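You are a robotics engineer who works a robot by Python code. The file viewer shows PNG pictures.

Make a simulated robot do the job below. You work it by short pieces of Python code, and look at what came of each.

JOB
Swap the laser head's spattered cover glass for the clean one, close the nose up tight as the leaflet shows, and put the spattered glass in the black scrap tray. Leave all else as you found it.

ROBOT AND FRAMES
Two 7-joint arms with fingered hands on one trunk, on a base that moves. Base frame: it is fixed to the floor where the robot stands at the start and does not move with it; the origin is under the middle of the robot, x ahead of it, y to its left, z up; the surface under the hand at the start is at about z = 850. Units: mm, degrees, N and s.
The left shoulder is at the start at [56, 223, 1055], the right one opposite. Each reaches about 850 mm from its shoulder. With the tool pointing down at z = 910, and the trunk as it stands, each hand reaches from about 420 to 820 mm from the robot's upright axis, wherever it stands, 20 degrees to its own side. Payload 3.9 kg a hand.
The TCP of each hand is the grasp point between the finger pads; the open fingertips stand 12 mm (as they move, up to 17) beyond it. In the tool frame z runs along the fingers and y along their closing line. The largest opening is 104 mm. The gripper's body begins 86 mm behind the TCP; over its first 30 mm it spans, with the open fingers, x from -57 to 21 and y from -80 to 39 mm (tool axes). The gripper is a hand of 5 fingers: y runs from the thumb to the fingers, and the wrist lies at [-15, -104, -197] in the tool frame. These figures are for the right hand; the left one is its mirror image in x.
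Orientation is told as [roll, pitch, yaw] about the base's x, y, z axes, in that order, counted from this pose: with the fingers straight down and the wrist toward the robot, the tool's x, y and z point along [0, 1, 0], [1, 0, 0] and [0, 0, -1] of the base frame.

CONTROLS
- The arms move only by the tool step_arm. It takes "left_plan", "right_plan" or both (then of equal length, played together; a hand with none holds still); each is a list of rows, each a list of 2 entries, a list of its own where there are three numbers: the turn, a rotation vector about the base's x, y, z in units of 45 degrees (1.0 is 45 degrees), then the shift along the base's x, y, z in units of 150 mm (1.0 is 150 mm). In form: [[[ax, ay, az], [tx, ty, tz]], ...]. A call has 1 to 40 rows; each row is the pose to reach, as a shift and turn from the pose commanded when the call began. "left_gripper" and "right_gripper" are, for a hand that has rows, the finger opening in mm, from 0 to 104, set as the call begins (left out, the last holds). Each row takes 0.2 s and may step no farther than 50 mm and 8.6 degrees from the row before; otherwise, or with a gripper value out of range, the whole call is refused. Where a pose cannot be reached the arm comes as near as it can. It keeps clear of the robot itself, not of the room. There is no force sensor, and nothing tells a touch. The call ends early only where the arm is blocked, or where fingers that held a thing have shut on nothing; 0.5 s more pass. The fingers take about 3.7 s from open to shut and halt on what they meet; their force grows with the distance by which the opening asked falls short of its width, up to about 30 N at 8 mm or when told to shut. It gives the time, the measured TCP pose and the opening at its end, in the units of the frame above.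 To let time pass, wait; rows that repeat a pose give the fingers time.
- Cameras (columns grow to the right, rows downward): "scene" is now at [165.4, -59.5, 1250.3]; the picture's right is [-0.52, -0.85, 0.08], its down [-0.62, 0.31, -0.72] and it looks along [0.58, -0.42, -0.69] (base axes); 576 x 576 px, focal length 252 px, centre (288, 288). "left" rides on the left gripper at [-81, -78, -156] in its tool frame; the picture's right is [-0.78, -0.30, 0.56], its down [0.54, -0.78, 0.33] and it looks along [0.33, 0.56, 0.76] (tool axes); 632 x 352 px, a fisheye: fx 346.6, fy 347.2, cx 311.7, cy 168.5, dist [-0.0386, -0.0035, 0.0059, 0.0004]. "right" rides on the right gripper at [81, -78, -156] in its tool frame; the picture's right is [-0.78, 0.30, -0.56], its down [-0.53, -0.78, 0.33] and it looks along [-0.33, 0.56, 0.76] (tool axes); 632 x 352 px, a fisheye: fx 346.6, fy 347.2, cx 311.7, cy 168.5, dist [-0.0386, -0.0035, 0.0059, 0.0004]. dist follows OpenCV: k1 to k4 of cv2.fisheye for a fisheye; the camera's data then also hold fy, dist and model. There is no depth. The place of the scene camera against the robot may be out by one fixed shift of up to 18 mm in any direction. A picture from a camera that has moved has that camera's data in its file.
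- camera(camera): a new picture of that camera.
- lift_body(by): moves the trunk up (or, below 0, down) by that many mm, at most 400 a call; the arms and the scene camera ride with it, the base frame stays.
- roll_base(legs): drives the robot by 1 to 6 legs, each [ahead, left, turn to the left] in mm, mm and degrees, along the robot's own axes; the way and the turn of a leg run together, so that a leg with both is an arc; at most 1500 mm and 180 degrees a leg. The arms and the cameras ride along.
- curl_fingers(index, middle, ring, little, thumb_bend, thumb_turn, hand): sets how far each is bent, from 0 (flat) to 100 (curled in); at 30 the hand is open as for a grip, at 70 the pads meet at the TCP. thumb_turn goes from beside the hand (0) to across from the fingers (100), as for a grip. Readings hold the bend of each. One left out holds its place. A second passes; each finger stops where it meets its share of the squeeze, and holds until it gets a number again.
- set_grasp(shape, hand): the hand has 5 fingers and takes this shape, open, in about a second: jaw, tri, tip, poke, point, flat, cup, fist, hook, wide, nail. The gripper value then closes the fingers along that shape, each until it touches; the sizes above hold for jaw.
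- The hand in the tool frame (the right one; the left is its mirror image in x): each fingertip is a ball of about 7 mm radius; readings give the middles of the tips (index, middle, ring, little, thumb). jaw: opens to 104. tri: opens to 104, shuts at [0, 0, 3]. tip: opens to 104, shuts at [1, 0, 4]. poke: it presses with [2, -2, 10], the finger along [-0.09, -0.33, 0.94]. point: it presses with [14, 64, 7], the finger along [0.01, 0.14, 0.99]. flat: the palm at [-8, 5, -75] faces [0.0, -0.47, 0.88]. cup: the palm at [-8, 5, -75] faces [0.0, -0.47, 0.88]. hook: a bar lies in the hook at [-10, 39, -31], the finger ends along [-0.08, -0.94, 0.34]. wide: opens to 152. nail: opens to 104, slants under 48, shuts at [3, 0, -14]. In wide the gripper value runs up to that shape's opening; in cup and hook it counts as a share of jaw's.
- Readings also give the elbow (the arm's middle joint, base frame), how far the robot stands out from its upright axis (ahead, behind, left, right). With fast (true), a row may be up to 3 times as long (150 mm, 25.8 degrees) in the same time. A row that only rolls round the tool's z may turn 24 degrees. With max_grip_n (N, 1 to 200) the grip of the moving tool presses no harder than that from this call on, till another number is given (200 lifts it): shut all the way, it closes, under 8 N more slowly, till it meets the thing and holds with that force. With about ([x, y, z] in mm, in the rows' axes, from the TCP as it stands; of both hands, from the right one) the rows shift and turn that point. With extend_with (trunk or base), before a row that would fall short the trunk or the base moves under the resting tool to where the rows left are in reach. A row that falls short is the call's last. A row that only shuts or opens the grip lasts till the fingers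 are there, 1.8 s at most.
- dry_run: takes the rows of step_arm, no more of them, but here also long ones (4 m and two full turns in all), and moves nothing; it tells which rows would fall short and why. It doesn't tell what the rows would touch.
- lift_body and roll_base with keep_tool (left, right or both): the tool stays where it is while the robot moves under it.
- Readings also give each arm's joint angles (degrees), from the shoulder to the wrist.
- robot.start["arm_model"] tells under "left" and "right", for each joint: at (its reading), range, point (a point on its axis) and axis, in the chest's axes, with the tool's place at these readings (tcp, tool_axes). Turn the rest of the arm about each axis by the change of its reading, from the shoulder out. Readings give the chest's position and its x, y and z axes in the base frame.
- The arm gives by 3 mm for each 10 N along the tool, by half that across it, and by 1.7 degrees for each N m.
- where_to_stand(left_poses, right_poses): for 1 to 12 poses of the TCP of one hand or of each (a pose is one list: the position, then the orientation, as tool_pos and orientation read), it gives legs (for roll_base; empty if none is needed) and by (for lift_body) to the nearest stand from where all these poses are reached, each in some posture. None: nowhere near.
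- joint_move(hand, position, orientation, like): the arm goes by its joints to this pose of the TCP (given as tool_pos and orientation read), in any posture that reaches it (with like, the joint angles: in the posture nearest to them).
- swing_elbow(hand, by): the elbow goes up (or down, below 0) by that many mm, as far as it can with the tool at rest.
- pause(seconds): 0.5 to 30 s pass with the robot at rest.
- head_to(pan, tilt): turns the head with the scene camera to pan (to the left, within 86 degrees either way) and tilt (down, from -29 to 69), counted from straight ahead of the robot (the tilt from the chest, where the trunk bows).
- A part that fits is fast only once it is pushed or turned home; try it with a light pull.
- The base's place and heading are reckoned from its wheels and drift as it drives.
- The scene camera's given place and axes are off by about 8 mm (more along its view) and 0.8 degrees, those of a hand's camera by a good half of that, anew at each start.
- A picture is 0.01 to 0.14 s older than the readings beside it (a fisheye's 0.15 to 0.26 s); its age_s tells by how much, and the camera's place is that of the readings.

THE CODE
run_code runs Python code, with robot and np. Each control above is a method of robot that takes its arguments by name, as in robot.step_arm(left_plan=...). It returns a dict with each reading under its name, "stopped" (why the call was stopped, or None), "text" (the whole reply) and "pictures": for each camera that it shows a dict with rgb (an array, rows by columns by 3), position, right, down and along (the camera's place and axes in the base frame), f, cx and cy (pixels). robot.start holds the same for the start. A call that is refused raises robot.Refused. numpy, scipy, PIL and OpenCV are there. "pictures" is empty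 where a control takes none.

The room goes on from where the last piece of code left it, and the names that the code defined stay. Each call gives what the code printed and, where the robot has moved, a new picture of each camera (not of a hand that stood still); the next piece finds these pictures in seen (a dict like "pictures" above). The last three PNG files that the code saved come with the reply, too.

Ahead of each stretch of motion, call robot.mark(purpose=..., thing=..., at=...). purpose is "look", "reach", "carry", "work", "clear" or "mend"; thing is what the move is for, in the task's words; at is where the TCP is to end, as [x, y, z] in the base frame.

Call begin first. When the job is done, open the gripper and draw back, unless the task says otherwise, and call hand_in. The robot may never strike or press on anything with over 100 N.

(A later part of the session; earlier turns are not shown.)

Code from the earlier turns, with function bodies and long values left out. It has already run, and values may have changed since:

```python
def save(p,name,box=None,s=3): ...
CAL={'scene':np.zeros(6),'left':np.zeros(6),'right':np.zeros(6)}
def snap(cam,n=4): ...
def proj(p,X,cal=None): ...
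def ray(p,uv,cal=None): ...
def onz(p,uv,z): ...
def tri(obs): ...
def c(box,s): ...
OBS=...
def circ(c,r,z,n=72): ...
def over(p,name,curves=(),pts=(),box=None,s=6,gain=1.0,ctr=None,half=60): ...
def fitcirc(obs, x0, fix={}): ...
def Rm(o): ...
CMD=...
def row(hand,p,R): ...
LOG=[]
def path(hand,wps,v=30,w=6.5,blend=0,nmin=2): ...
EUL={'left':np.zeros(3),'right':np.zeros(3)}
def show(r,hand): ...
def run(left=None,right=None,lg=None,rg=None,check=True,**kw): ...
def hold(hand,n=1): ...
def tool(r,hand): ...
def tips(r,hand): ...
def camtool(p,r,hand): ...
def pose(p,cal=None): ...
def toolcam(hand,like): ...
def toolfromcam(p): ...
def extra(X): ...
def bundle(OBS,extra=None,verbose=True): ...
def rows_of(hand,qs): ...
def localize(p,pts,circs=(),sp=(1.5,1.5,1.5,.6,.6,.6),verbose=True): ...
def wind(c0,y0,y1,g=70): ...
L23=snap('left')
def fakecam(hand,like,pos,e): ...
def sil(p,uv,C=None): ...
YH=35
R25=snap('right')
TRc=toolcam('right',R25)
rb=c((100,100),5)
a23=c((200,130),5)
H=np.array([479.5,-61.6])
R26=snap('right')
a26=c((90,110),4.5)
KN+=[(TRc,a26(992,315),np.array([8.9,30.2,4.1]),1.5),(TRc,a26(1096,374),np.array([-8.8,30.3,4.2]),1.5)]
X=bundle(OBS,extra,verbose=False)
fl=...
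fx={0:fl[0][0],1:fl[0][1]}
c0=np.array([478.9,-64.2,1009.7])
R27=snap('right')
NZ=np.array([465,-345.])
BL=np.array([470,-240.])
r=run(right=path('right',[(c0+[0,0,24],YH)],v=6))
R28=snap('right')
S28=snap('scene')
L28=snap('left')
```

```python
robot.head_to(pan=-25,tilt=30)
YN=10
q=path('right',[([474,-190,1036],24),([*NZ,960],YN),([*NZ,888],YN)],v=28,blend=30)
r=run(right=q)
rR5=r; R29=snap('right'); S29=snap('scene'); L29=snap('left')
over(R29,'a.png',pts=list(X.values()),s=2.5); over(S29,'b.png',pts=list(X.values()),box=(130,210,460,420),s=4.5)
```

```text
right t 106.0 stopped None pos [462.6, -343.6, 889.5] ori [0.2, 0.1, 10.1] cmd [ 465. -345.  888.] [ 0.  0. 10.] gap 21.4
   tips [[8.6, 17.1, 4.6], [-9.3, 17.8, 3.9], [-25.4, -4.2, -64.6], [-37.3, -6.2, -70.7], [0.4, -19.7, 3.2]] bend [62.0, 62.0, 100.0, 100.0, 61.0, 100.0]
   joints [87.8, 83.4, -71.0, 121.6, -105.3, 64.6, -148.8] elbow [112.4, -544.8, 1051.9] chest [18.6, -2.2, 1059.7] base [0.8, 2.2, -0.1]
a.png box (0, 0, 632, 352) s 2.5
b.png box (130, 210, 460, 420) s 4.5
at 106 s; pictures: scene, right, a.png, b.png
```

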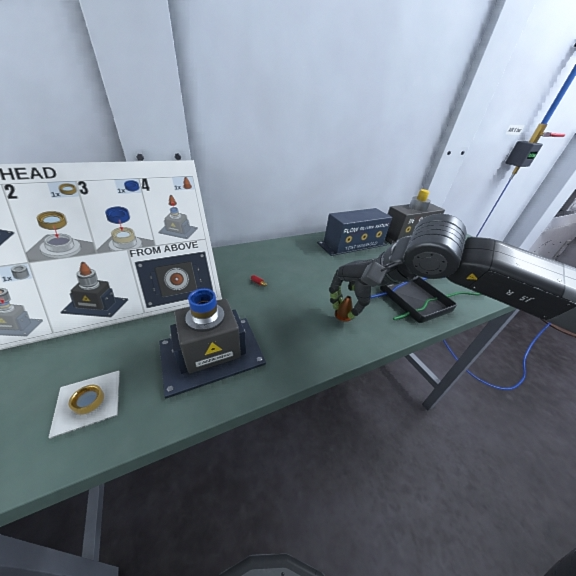

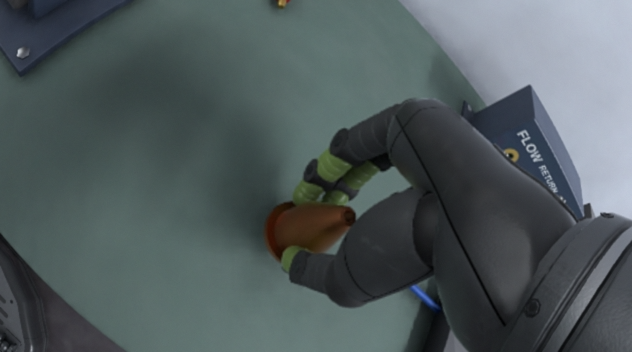

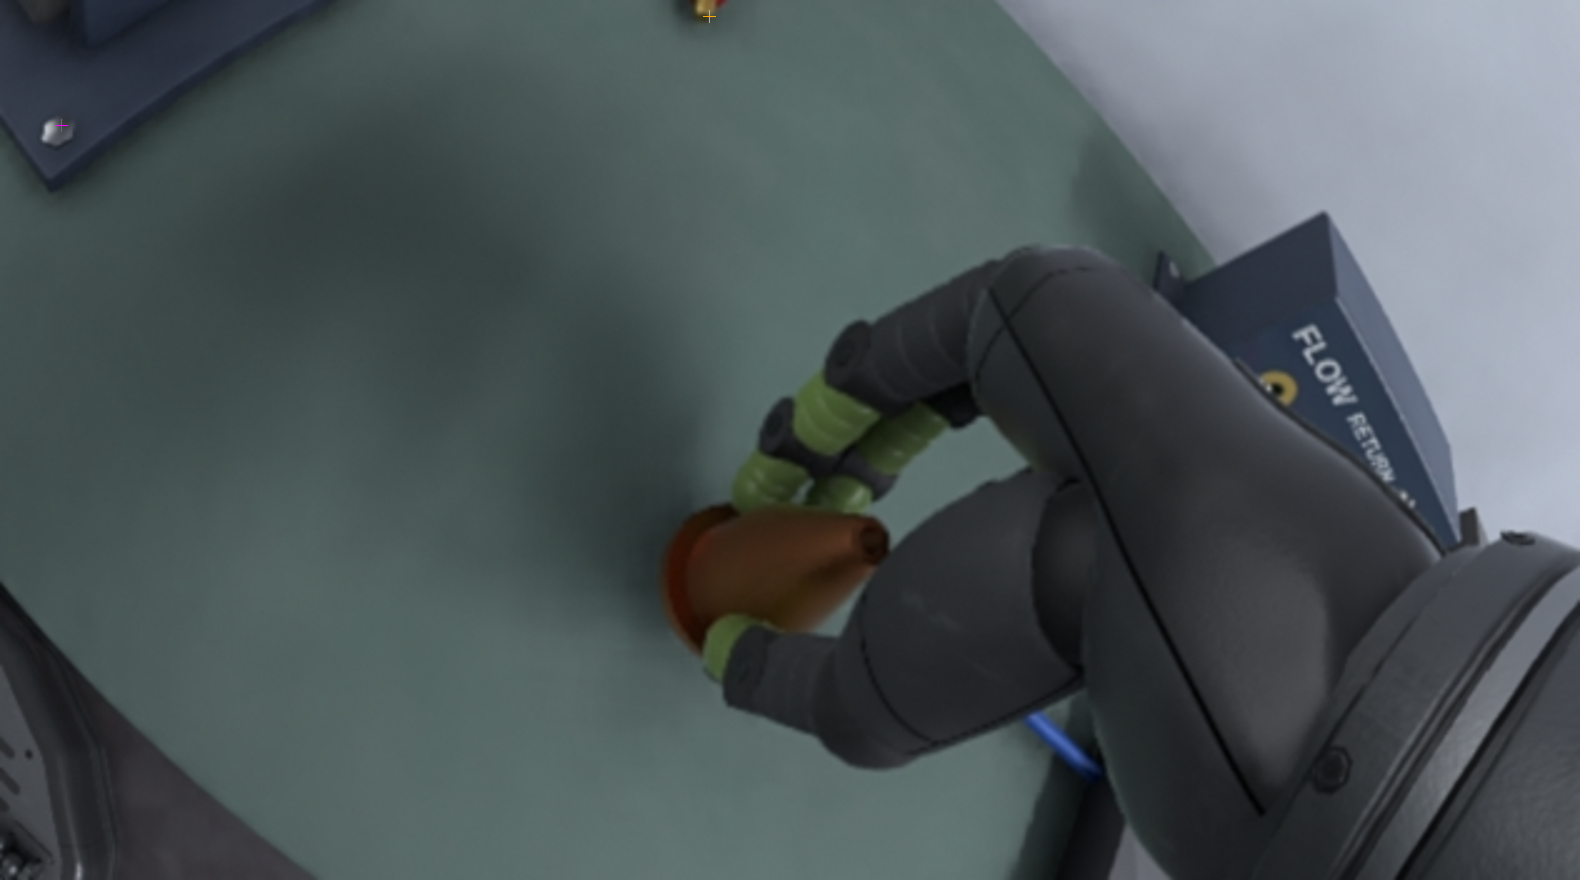

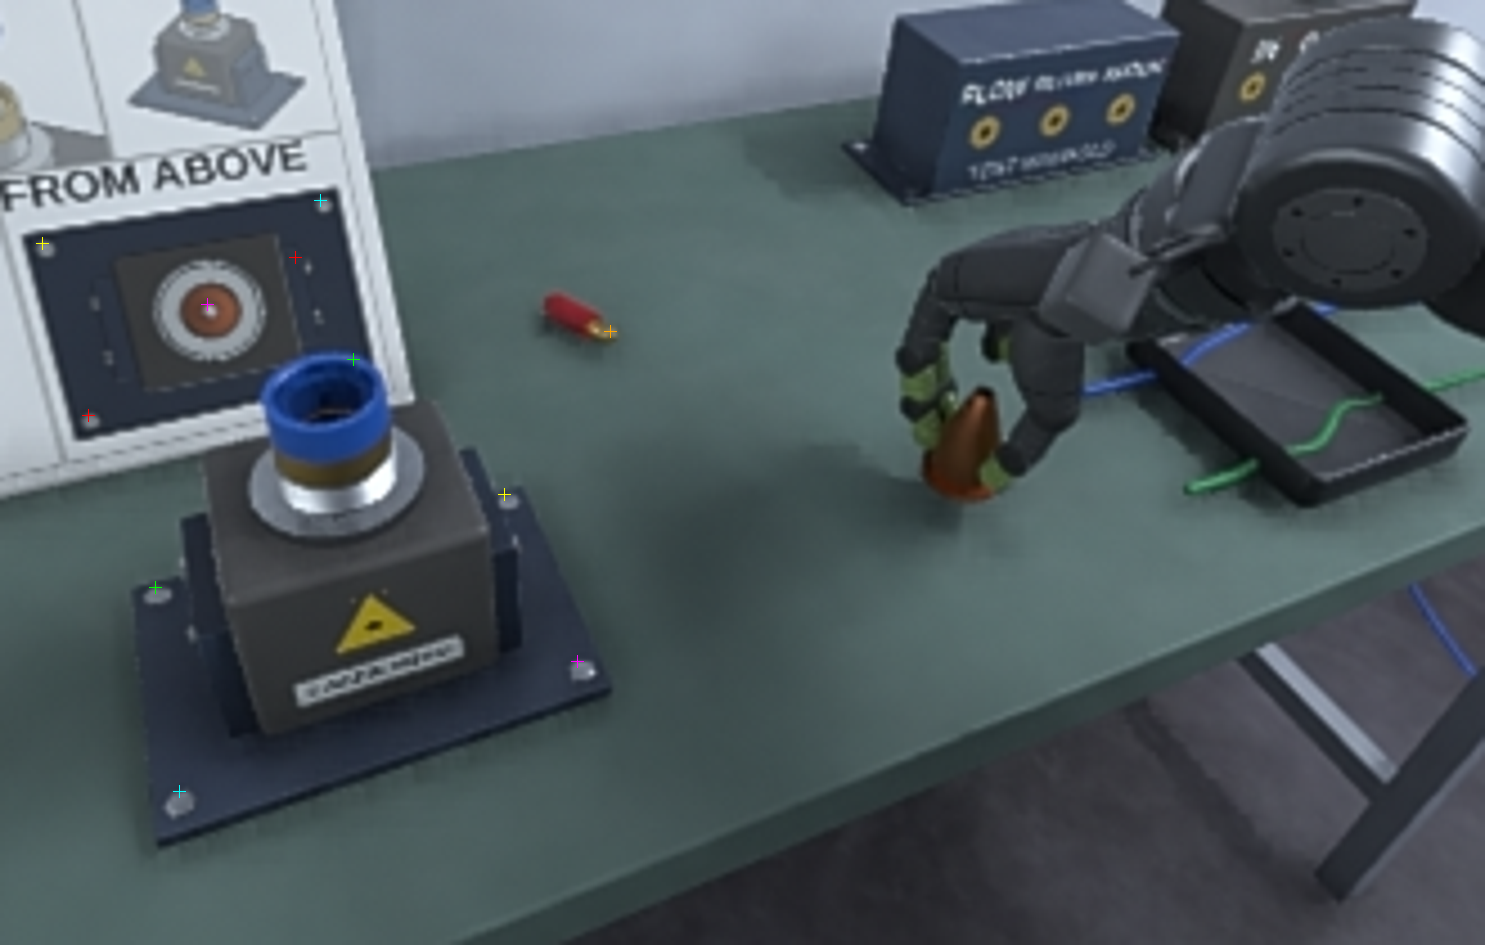

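```python
def touch(hand,z1,step=2.0,nmax=4,lag=1.0,v=5,off0=None):
    if off0 is None: off0=LOG[-1][hand+'_tool_pos'][2]-CMD[hand][0][2]
    xy=CMD[hand][0][:2]
    r=run(**{hand:path(hand,[([*xy,z1],EUL[hand])],v=v)})
    for i in range(nmax):
        e=r[hand+'_tool_pos'][2]-CMD[hand][0][2]-off0; print('lag',round(e,1))
        if e>=lag or r['stopped']: break
        r=run(**{hand:[np.r_[xy,CMD[hand][0][2]-step,EUL[hand]]]})
    return r
r=touch('right',874.5,nmax=3)
rR6=r; R30=snap('right'); S30=snap('scene')
save(R30,'a.png',(190,120,400,330),6); save(S30,'b.png',(315,275,385,345),12)
```

```text
right t 107.4 stopped None pos [464.1, -344.7, 875.9] ori [0.2, 0.2, 10.1] cmd [ 465.  -345.   874.5] [ 0.  0. 10.] gap 21.4
   tips [[8.6, 17.1, 4.6], [-9.3, 17.8, 3.9], [-25.4, -4.2, -64.6], [-37.3, -6.2, -70.7], [0.4, -19.7, 3.2]] bend [62.0, 62.0, 100.0, 100.0, 61.0, 100.0]
   joints [86.1, 83.5, -72.0, 121.7, -107.0, 62.6, -148.3] elbow [110.1, -545.7, 1049.5] chest [18.7, -2.2, 1059.7] base [0.8, 2.2, -0.1]
lag -0.1
right t 107.9 stopped None pos [463.0, -344.4, 874.4] ori [0.2, 0.1, 10.1] cmd [ 465.  -345.   872.5] [ 0.  0. 10.] gap 21.4
   tips [[8.6, 17.1, 4.6], [-9.3, 17.8, 3.9], [-25.4, -4.2, -64.6], [-37.3, -6.2, -70.7], [0.4, -19.7, 3.2]] bend [62.0, 62.0, 100.0, 100.0, 61.0, 100.0]
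   joints [86.0, 83.5, -72.0, 121.6, -107.1, 62.3, -148.3] elbow [110.1, -545.7, 1049.5] chest [18.6, -2.1, 1059.8] base [0.8, 2.2, -0.1]
lag 0.4
right t 108.3 stopped None pos [463.0, -344.5, 874.1] ori [0.2, 0.0, 10.1] cmd [ 465.  -345.   870.5] [ 0.  0. 10.] gap 21.8
   tips [[8.6, 17.1, 4.6], [-9.3, 17.8, 3.9], [-25.4, -4.2, -64.6], [-37.3, -6.2, -70.7], [1.0, -18.5, 3.5]] bend [62.0, 62.0, 100.0, 100.0, 61.0, 100.0]
   joints [85.8, 83.5, -72.0, 121.6, -107.3, 62.2, -148.3] elbow [110.1, -545.7, 1049.5] chest [18.1, -1.8, 1059.8] base [0.8, 2.2, -0.1]
lag 2.1
at 108 s; pictures: scene, right, a.png, b.png
```

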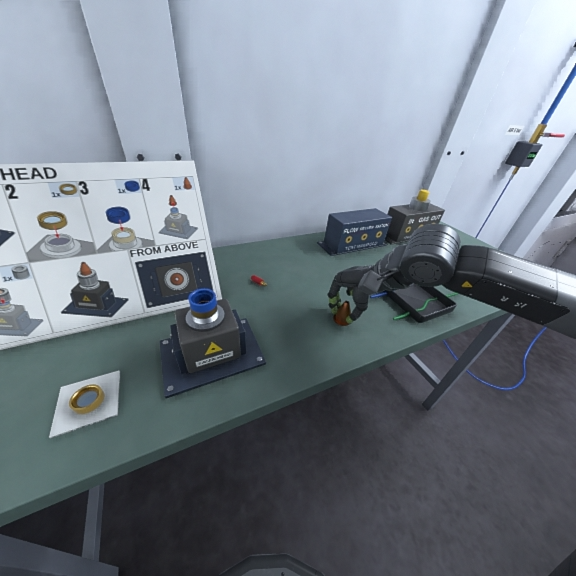

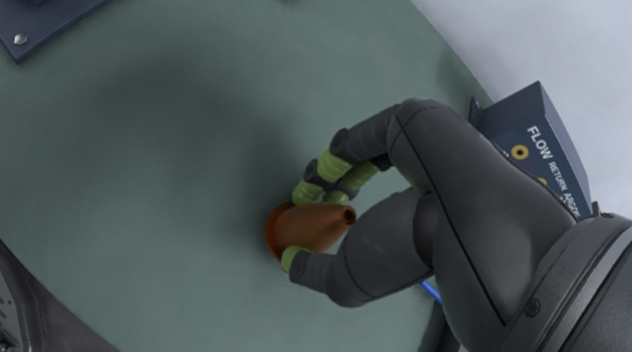

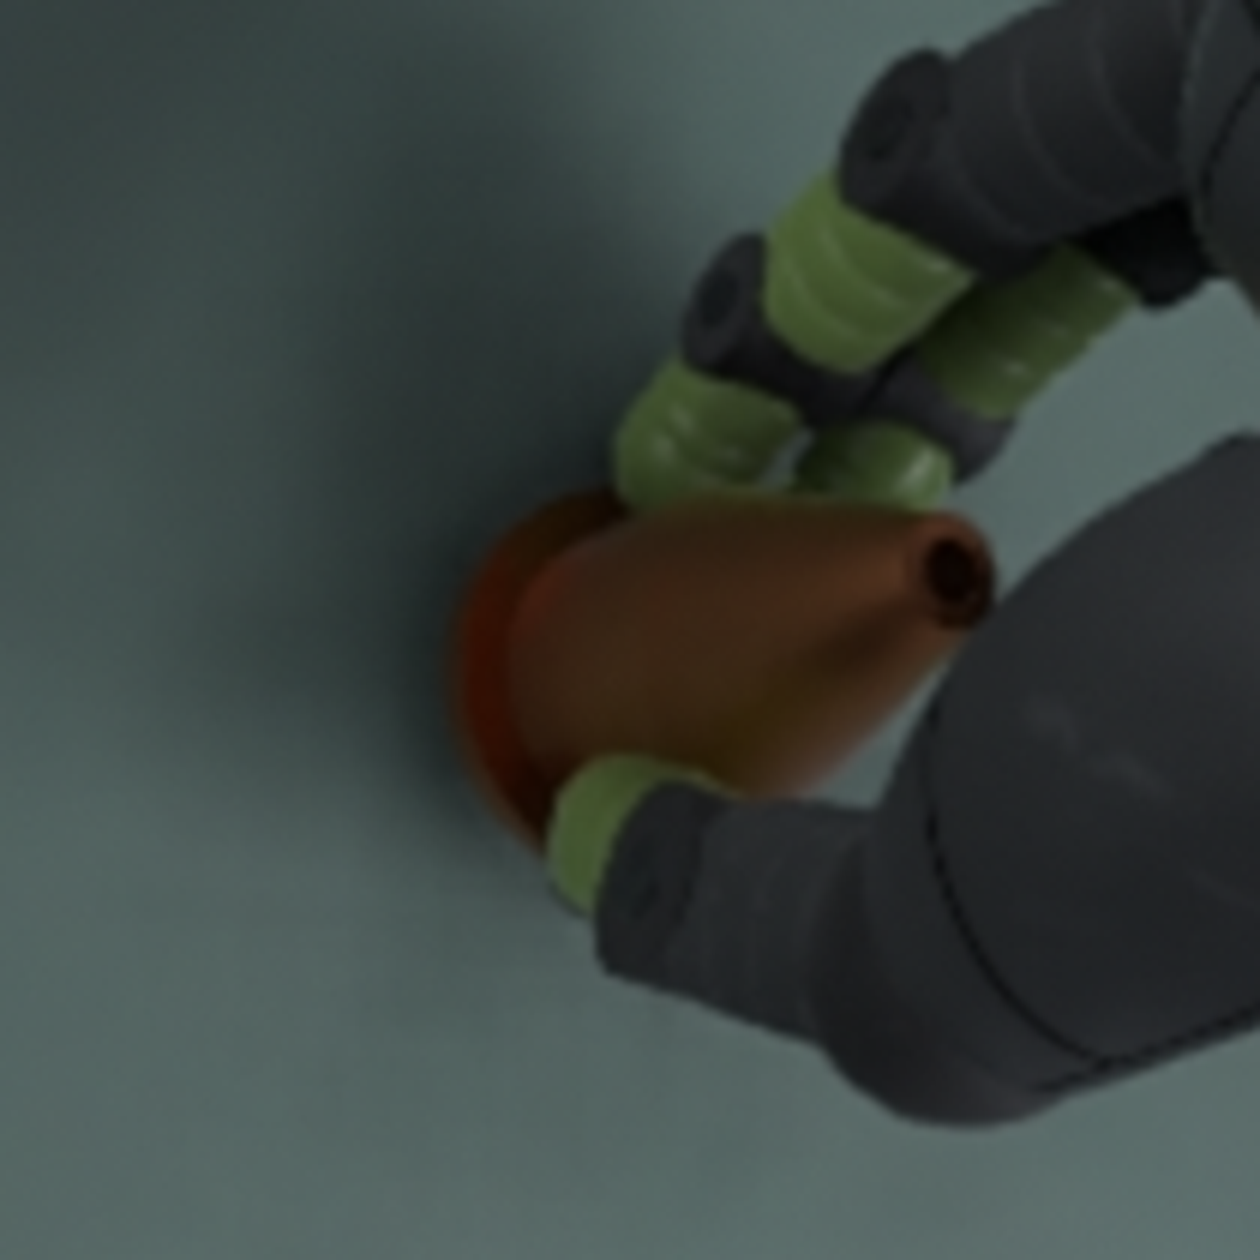

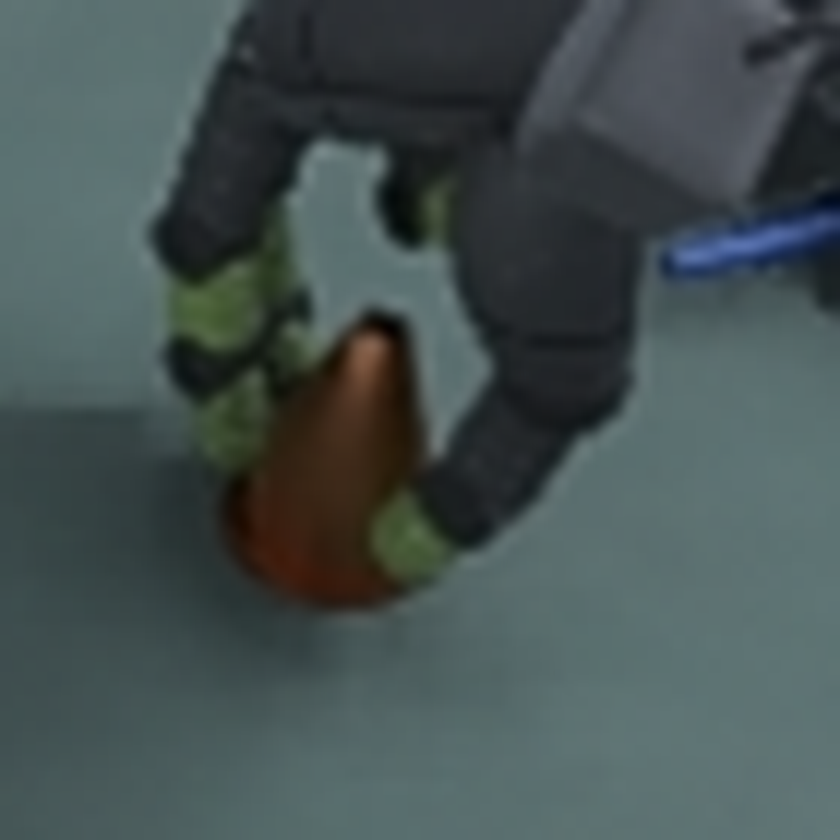

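```python
robot.mark(purpose="clear",thing="copper nozzle",at=[*NZ,940])
r=run(right=[np.r_[NZ,872.5,0,0,YN]]*3,rg=58)
rR7=r; R31=snap('right'); S31=snap('scene')
HC=np.array([479.1,-64.0])
robot.mark(purpose="reach",thing="blue ring",at=[*H,990.5])
q=path('right',[([*NZ,965],YN),([474,-190,1030],24),([*HC,1030],YH),([*HC,1012],YH)],v=28,blend=22)
print(np.array(q).round()[:,[0,1,2,5]].tolist())
r=run(right=q)
rR8=r; R32=snap('right'); S32=snap('scene'); L32=snap('left')
save(R31,'a.png',(190,120,400,330),4)
over(R32,'b.png',[circ(H,30,954),circ(H,20,993)],pts=list(X.values()),box=(90,110,420,352),s=4.5)
```

```text
right t 109.4 stopped None pos [462.9, -344.1, 873.8] ori [0.2, 0.1, 10.1] cmd [ 465.  -345.   872.5] [ 0.  0. 10.] gap 48.4
   tips [[9.2, 32.7, 3.7], [-9.7, 33.7, 3.9], [-25.4, -7.2, -61.7], [-37.1, -6.9, -67.3], [-0.1, -33.3, 3.2]] bend [50.0, 50.0, 99.0, 100.0, 55.0, 100.0]
   joints [85.8, 83.6, -72.0, 121.8, -107.2, 62.3, -148.2] elbow [113.8, -547.3, 1046.7] chest [18.5, -2.1, 1059.7] base [0.8, 2.2, -0.1]
[[465.0, -345.0, 881.0, 10.0], [465.0, -345.0, 899.0, 10.0], [465.0, -345.0, 926.0, 10.0], [465.0, -343.0, 952.0, 10.0], [466.0, -330.0, 970.0, 11.0], [467.0, -306.0, 981.0, 14.0], [469.0, -281.0, 992.0, 16.0], [470.0, -256.0, 1002.0, 18.0], [472.0, -231.0, 1013.0, 20.0], [473.0, -206.0, 1023.0, 23.0], [474.0, -181.0, 1029.0, 25.0], [475.0, -154.0, 1030.0, 27.0], [477.0, -127.0, 1030.0, 30.0], [478.0, -100.0, 1030.0, 32.0], [479.0, -75.0, 1028.0, 34.0], [479.0, -64.0, 1021.0, 35.0], [479.0, -64.0, 1012.0, 35.0]]
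right t 114.0 stopped None pos [477.4, -63.3, 1011.4] ori [-0.1, 0.3, 35.0] cmd [ 479.1  -64.  1012. ] [ 0.  0. 35.] gap 58.1
   tips [[9.1, 36.2, 3.9], [-9.6, 36.6, 4.8], [-24.6, -6.8, -55.4], [-36.8, -8.2, -61.7], [0.1, -37.0, 2.9]] bend [47.0, 48.0, 95.0, 97.0, 48.0, 100.0]
   joints [106.5, 37.2, -68.7, 112.0, -98.9, 83.6, -139.4] elbow [325.1, -408.8, 1101.4] chest [18.4, 1.0, 1061.2] base [0.8, 2.2, -0.1]
b.png box (90, 110, 420, 352) s 4.5
at 114 s; pictures: scene, right, a.png, b.png
```

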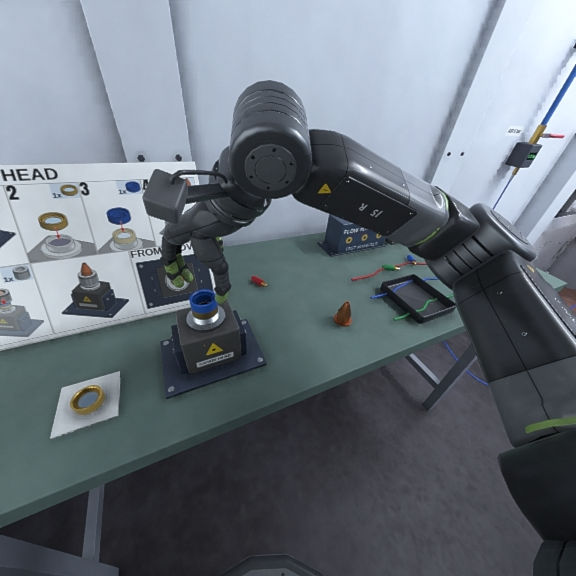

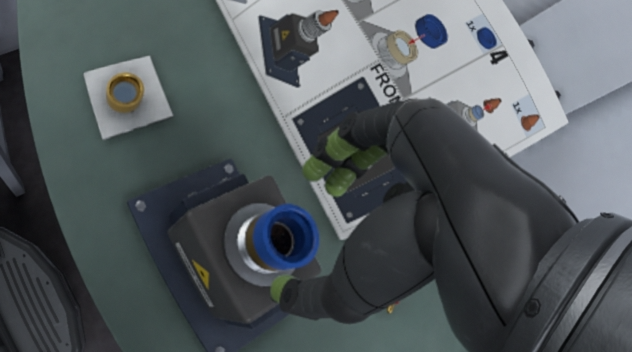

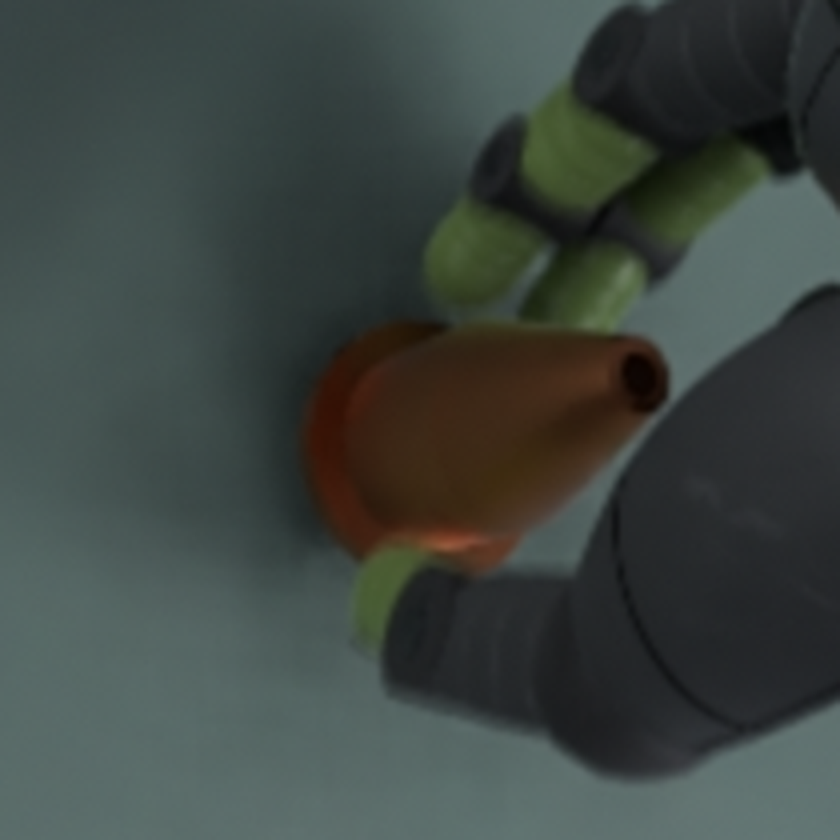

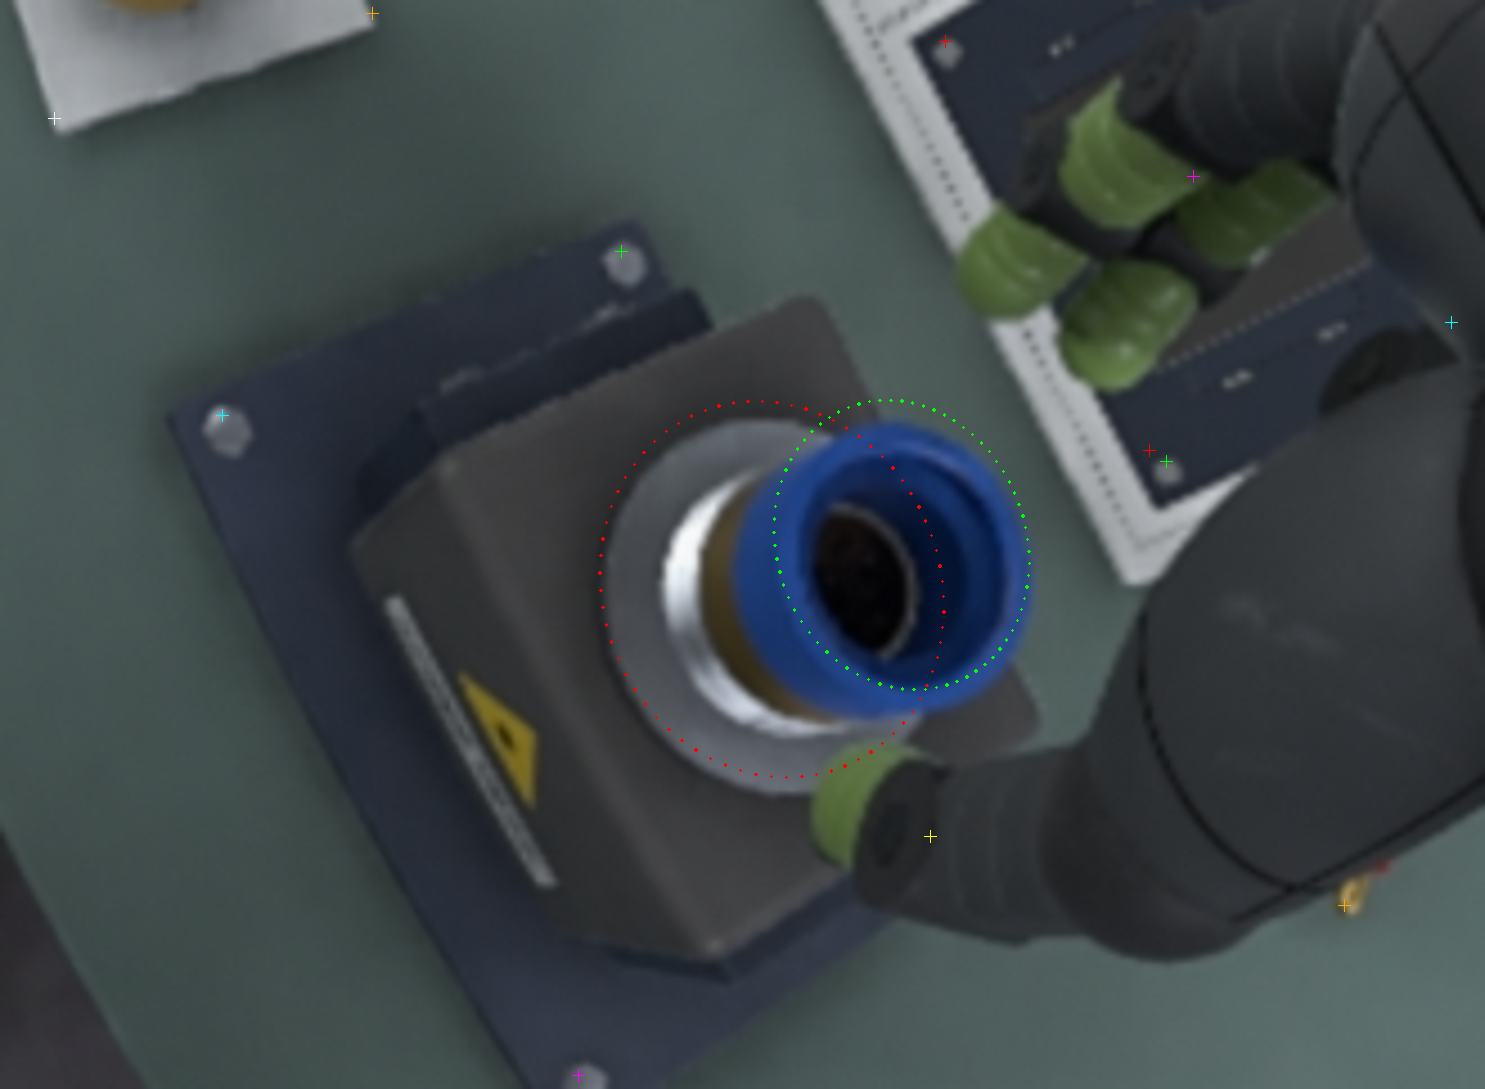

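```python
from scipy.ndimage import map_coordinates, gaussian_filter
def gray(p):
    if '_g' not in p: p['_g']=gaussian_filter(np.asarray(p['rgb'],float).mean(2),0.6)
    return p['_g']
def samp(p,uv): return map_coordinates(gray(p),[uv[...,1]-0.5,uv[...,0]-0.5],order=1,mode='nearest')
ex=np.array([1.,0,0]); ey=np.array([0,1.,0]); ez=np.array([0,0,1.]); el=(X['lfFL']-X['lfNL']); el/=np.linalg.norm(el)
FE=[]
def addf(name,ref,P,u=ex,v=ey,h=8):
    g=np.linspace(-h,h,19); G=np.array([P+a_*u+b_*v for a_ in g for b_ in g if a_*a_+b_*b_<=h*h*1.1])
    t=samp(ref,proj(ref,G)); t=(t-t.mean()); t/=np.linalg.norm(t); FE.append((name,np.array(P),G,t))
for k in ['scrNL','scrFL','wNR','wFR','wNL','wFL']: addf(k,R26,X[k],h=9)
addf('scrNR',R25,X['scrNR'],h=7.5)
for k in ['lfNL','lfFL']: addf(k,R26,X[k],ey,el,12)
addf('lfNR',R25,X['lfNR'],ey,el,12)
addf('boxFL',R26,onz(R26,a26(808,295),948),h=6)
addf('boxNR',R26,onz(R26,a26(712,952),946),h=5)
addf('boxNL',R26,onz(R26,a26(440,457),946),h=4)
def onx(p,uv,x): o,d=ray(p,uv); return o+d*(x-o[0])/d[0]
addf('label',R26,onx(R26,a26(505,737),439.3),ey,ez,17)
def match(p,f,R=7):
    name,P,G,t=f; uv=proj(p,G); h,w=gray(p).shape
    if uv[:,0].min()<1 or uv[:,1].min()<1 or uv[:,0].max()>w-1 or uv[:,1].max()>h-1: return None
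    best=np.zeros(2)
    for st,n in ((1,R),(0.25,4),(0.06,4)):
        sh=best+np.array([(i*st,j*st) for i in range(-n,n+1) for j in range(-n,n+1)])
        s=samp(p,uv[None]+sh[:,None]); s-=s.mean(1,keepdims=True); s/=np.linalg.norm(s,axis=1,keepdims=True)+1e-9
        cc=s@t; best=sh[cc.argmax()]
    return proj(p,P)[0]+best,cc.max()
def autoloc(p,thr=0.88,skip=()):
    p['d']=np.zeros(6)
    for it in range(2):
        m=[(f,match(p,f,7 if it==0 else 2)) for f in FE if f[0] not in skip]; m=[(f,x) for f,x in m if x is not None and x[1]>thr]
        while True:
            localize(p,[(f[1],x[0]) for f,x in m],sp=(2,2,2,.3,.3,.3),verbose=False)
            e=[np.linalg.norm(proj(p,f[1])[0]-x[0]) for f,x in m]
            if len(m)>4 and max(e)>0.9: m.pop(int(np.argmax(e)))
            else: break
    t=toolfromcam(p); print('loc',t[0],t[1],{f[0]:round(float(q),1) for (f,x),q in zip(m,e)}); return t
for p in [R27,R28,R32]: autoloc(p)
print(toolfromcam(R26))
print('blue top',fitcirc([(R32,[a26(890,421),a26(985,462),a26(1032,575),a26(1005,670),a26(940,708)])],[479,-62,993,20],{2:993}),fitcirc([(R32,[a26(890,421),a26(985,462),a26(1032,575),a26(1005,670),a26(940,708)])],[479,-62,993,20],{0:H[0],1:H[1]}))
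print('blue bot',fitcirc([(R32,[a26(735,575),a26(757,495),a26(775,672),a26(845,715)])],[479,-62,993,20],{0:H[0],1:H[1]}))
```

```text
loc [ 479.41  -62.4  1010.28] [-0.09  0.12 34.86] {'scrNL': 0.1, 'scrFL': 0.3, 'wNR': 0.2, 'wFR': 0.1, 'wNL': 0.1, 'wFL': 0.2, 'lfNL': 0.1, 'lfFL': 0.0, 'boxFL': 0.2, 'boxNR': 0.3, 'boxNL': 0.3, 'label': 0.0}
loc [ 478.76  -62.02 1033.5 ] [-0.12  0.25 34.78] {'scrNL': 0.2, 'scrFL': 0.2, 'wNR': 0.1, 'wFR': 0.2, 'wNL': 0.1, 'wFL': 0.2, 'lfNL': 0.1, 'lfFL': 0.1, 'boxFL': 0.4, 'boxNR': 0.2, 'boxNL': 0.2, 'label': 0.2}
loc [ 478.95  -61.2  1014.13] [ 0.05  0.26 34.88] {'scrNL': 0.1, 'scrFL': 0.2, 'wNR': 0.2, 'wFR': 0.2, 'wNL': 0.2, 'wFL': 0.1, 'lfNL': 0.1, 'lfFL': 0.1, 'lfNR': 0.3, 'boxFL': 0.4, 'boxNR': 0.2, 'boxNL': 0.2, 'label': 0.1}
(array([ 479.72,  -61.4 , 1011.47]), array([-0.18,  0.22, 34.81]))
blue top (array([478.94, -61.78, 993.  ,  20.05]), array([-0. ,  0.1, -0.2,  0.2, -0.1])) (array([479.5 , -61.6 , 991.98,  20.27]), array([-0.4, -0. , -0.1,  0.4,  0.1]))
blue bot (array([479.5 , -61.6 , 978.35,  19.95]), array([ 0. , -0.3,  0.1,  0.2]))
at 114 s; pictures: none, as the robot has not moved
```

```python
HC=np.array([478.8,-64.6])
r=run(right=path('right',[([*HC,988.6],YH)],v=10),rg=54)
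R33=snap('right'); t=autoloc(R33)
e=np.array([478.7,-62.1,990.2])-t[0]; print(e)
assert np.abs(e).max()<2
cB=CMD['right'][0]+0.7*e
r=run(right=[np.r_[cB,0,0,YH]]*3,rg=0,max_grip_n=12)
rR9=r; R34=snap('right'); S34=snap('scene'); L34=snap('left'); autoloc(R34)
save(R34,'a.png',(190,120,400,330),6); save(S34,'b.png',(160,260,250,350),10); save(L34,'c.png',(210,0,330,100),9)
```

```text
right t 115.4 stopped None pos [477.9, -63.9, 988.6] ori [0.1, 0.4, 35.0] cmd [478.8 -64.6 988.6] [ 0.  0. 35.] gap 53.5
   tips [[9.0, 33.3, 3.6], [-8.6, 33.9, 4.1], [-25.1, -6.8, -55.6], [-36.8, -8.2, -61.7], [0.2, -34.6, 3.5]] bend [49.0, 49.0, 95.0, 97.0, 50.0, 100.0]
   joints [103.9, 38.1, -70.0, 113.9, -101.5, 81.7, -138.7] elbow [322.8, -410.3, 1086.3] chest [18.4, 0.9, 1061.2] base [0.8, 2.2, -0.1]
loc [479.29 -62.72 991.15] [ 0.07  0.43 34.85] {'scrNL': 0.1, 'scrFL': 0.2, 'wNR': 0.2, 'wFR': 0.2, 'wNL': 0.1, 'wFL': 0.1, 'lfNL': 0.1, 'lfFL': 0.1, 'boxFL': 0.3, 'boxNR': 0.3, 'boxNL': 0.2, 'label': 0.3}
[-0.59  0.62 -0.95]
right t 117.5 stopped None pos [478.1, -63.8, 988.8] ori [0.0, 0.3, 35.0] cmd [478.39 -64.17 987.94] [ 0.  0. 35.] gap 33.0
   tips [[8.9, 23.3, 3.7], [-8.2, 23.9, 4.3], [-25.1, -7.0, -62.9], [-35.9, -6.7, -67.7], [0.1, -24.8, 3.4]] bend [58.0, 58.0, 100.0, 100.0, 57.0, 100.0]
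   joints [103.9, 38.1, -69.9, 114.0, -101.6, 81.7, -138.7] elbow [323.8, -407.2, 1088.9] chest [18.7, 1.2, 1061.2] base [0.8, 2.2, -0.1]
loc [479.3  -62.43 990.02] [ 0.02  0.34 34.87] {'scrNL': 0.0, 'scrFL': 0.1, 'wNR': 0.0, 'wFR': 0.3, 'wNL': 0.1, 'wFL': 0.1, 'lfNL': 0.1, 'lfFL': 0.1, 'boxFL': 0.1, 'boxNR': 0.2, 'boxNL': 0.0, 'label': 0.2}
at 118 s; pictures: scene, right, a.png, b.png, c.png
```

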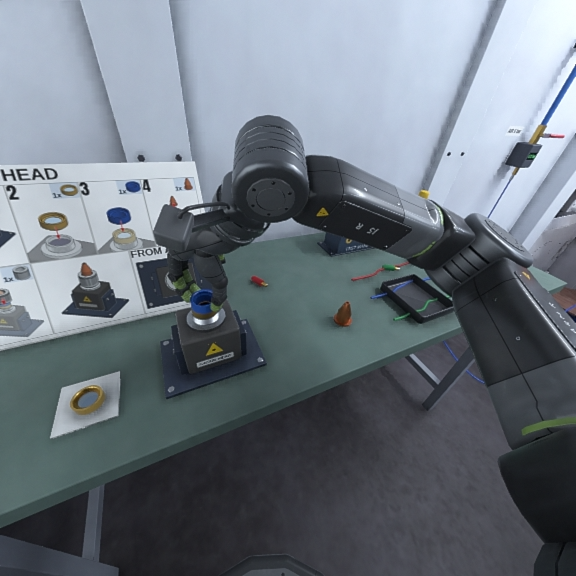

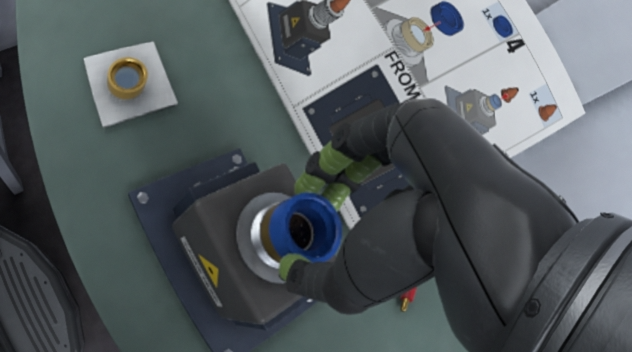

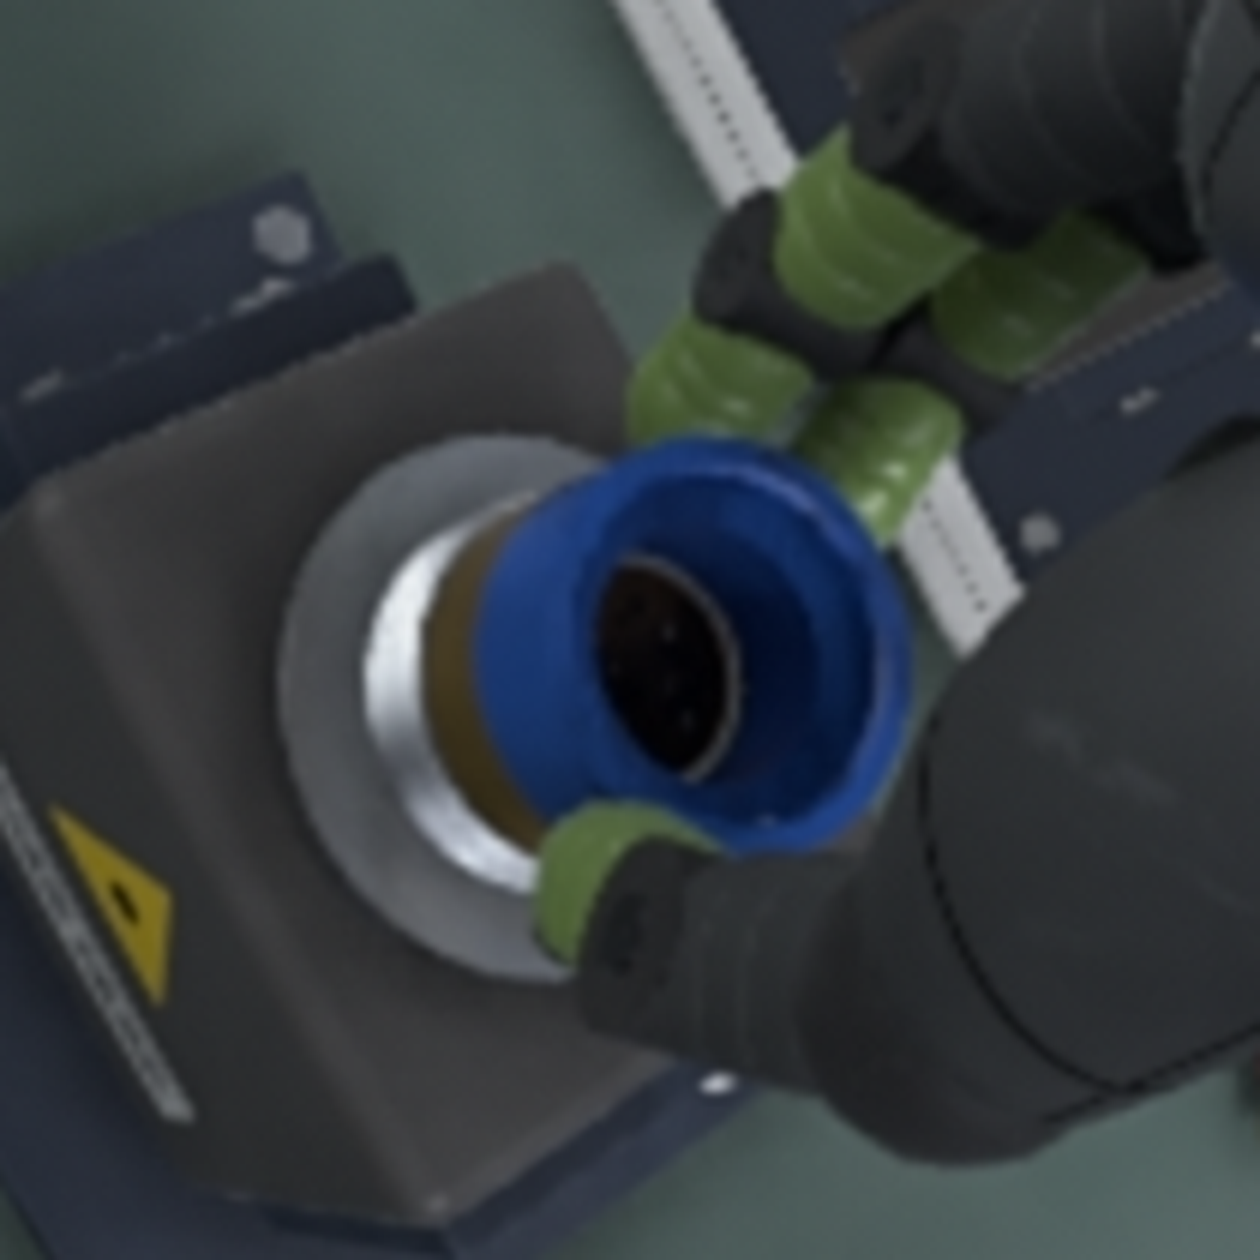

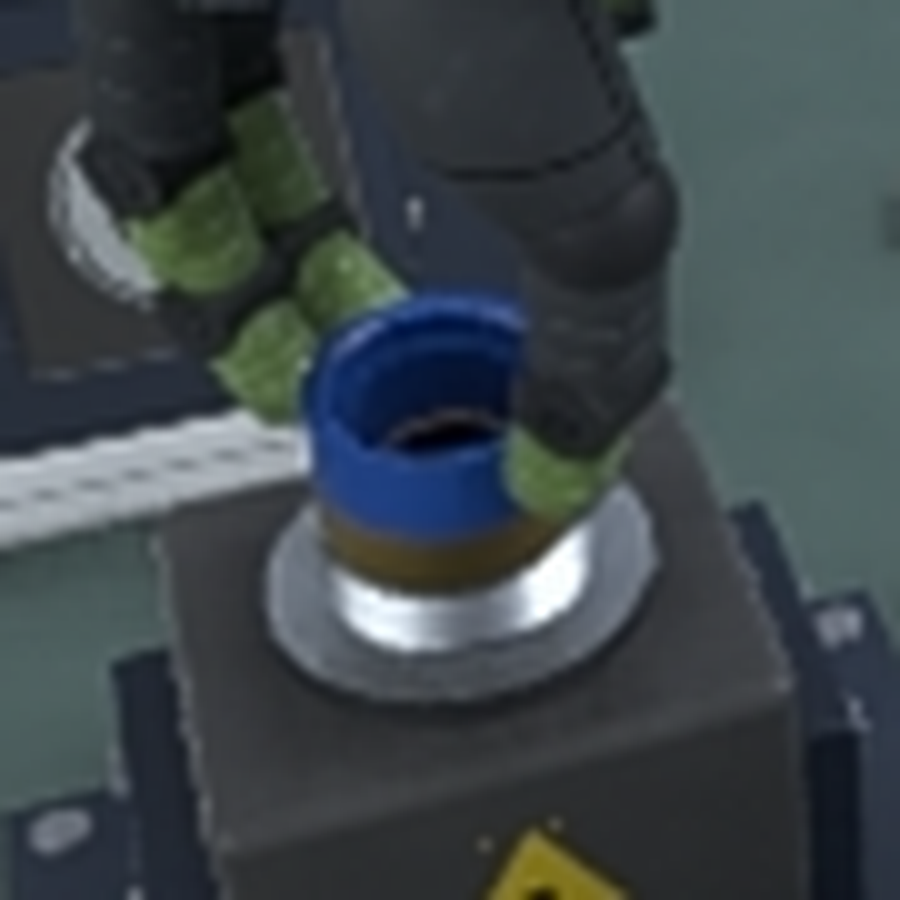

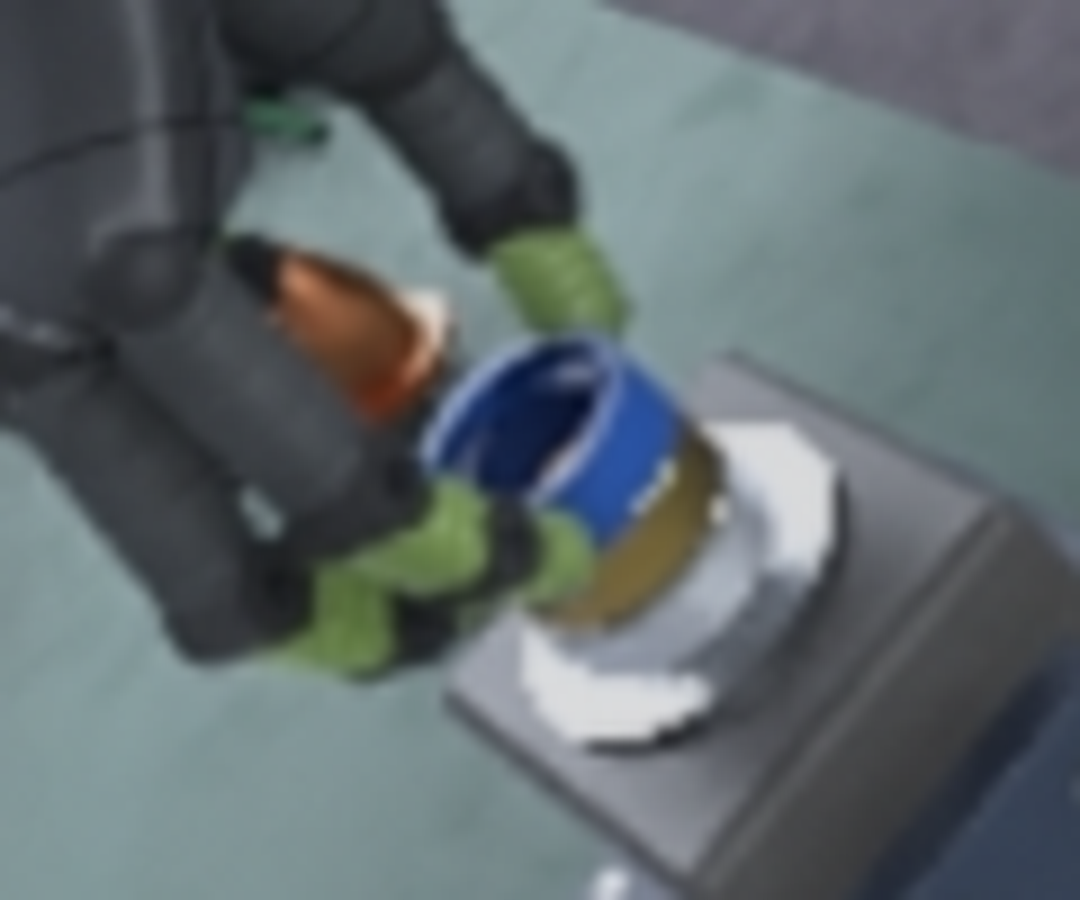

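```python
YB=22
robot.mark(purpose="carry",thing="blue ring (to the bench)",at=[*BL,866])
r=run(right=path('right',[(cB+[0,0,22],YH)],v=6))
rR10=r; R35=snap('right'); S35=snap('scene'); L35=snap('left'); autoloc(R35)
save(R35,'a.png',(190,120,400,330),6); save(S35,'b.png',(160,260,250,350),8)
```

```text
right t 119.2 stopped None pos [476.1, -64.0, 1010.2] ori [0.0, 0.3, 35.0] cmd [ 478.39  -64.17 1009.94] [ 0.  0. 35.] gap 33.1
   tips [[9.0, 21.9, 3.9], [-8.5, 23.4, 3.8], [-25.1, -4.4, -65.2], [-36.4, -5.7, -71.8], [0.5, -25.2, 3.3]] bend [58.0, 58.0, 100.0, 100.0, 57.0, 100.0]
   joints [106.1, 37.5, -68.6, 112.4, -99.1, 83.5, -139.4] elbow [321.4, -410.6, 1097.7] chest [18.4, 1.0, 1061.2] base [0.8, 2.2, -0.1]
loc [ 477.88  -63.33 1010.62] [ 0.03  0.27 34.9 ] {'scrNL': 0.0, 'scrFL': 0.2, 'wNR': 0.1, 'wFR': 0.1, 'wNL': 0.1, 'wFL': 0.1, 'lfNL': 0.1, 'lfFL': 0.2, 'lfNR': 0.2, 'boxFL': 0.3, 'boxNR': 0.6, 'boxNL': 0.5, 'label': 0.1}
at 119 s; pictures: scene, right, a.png, b.png
```

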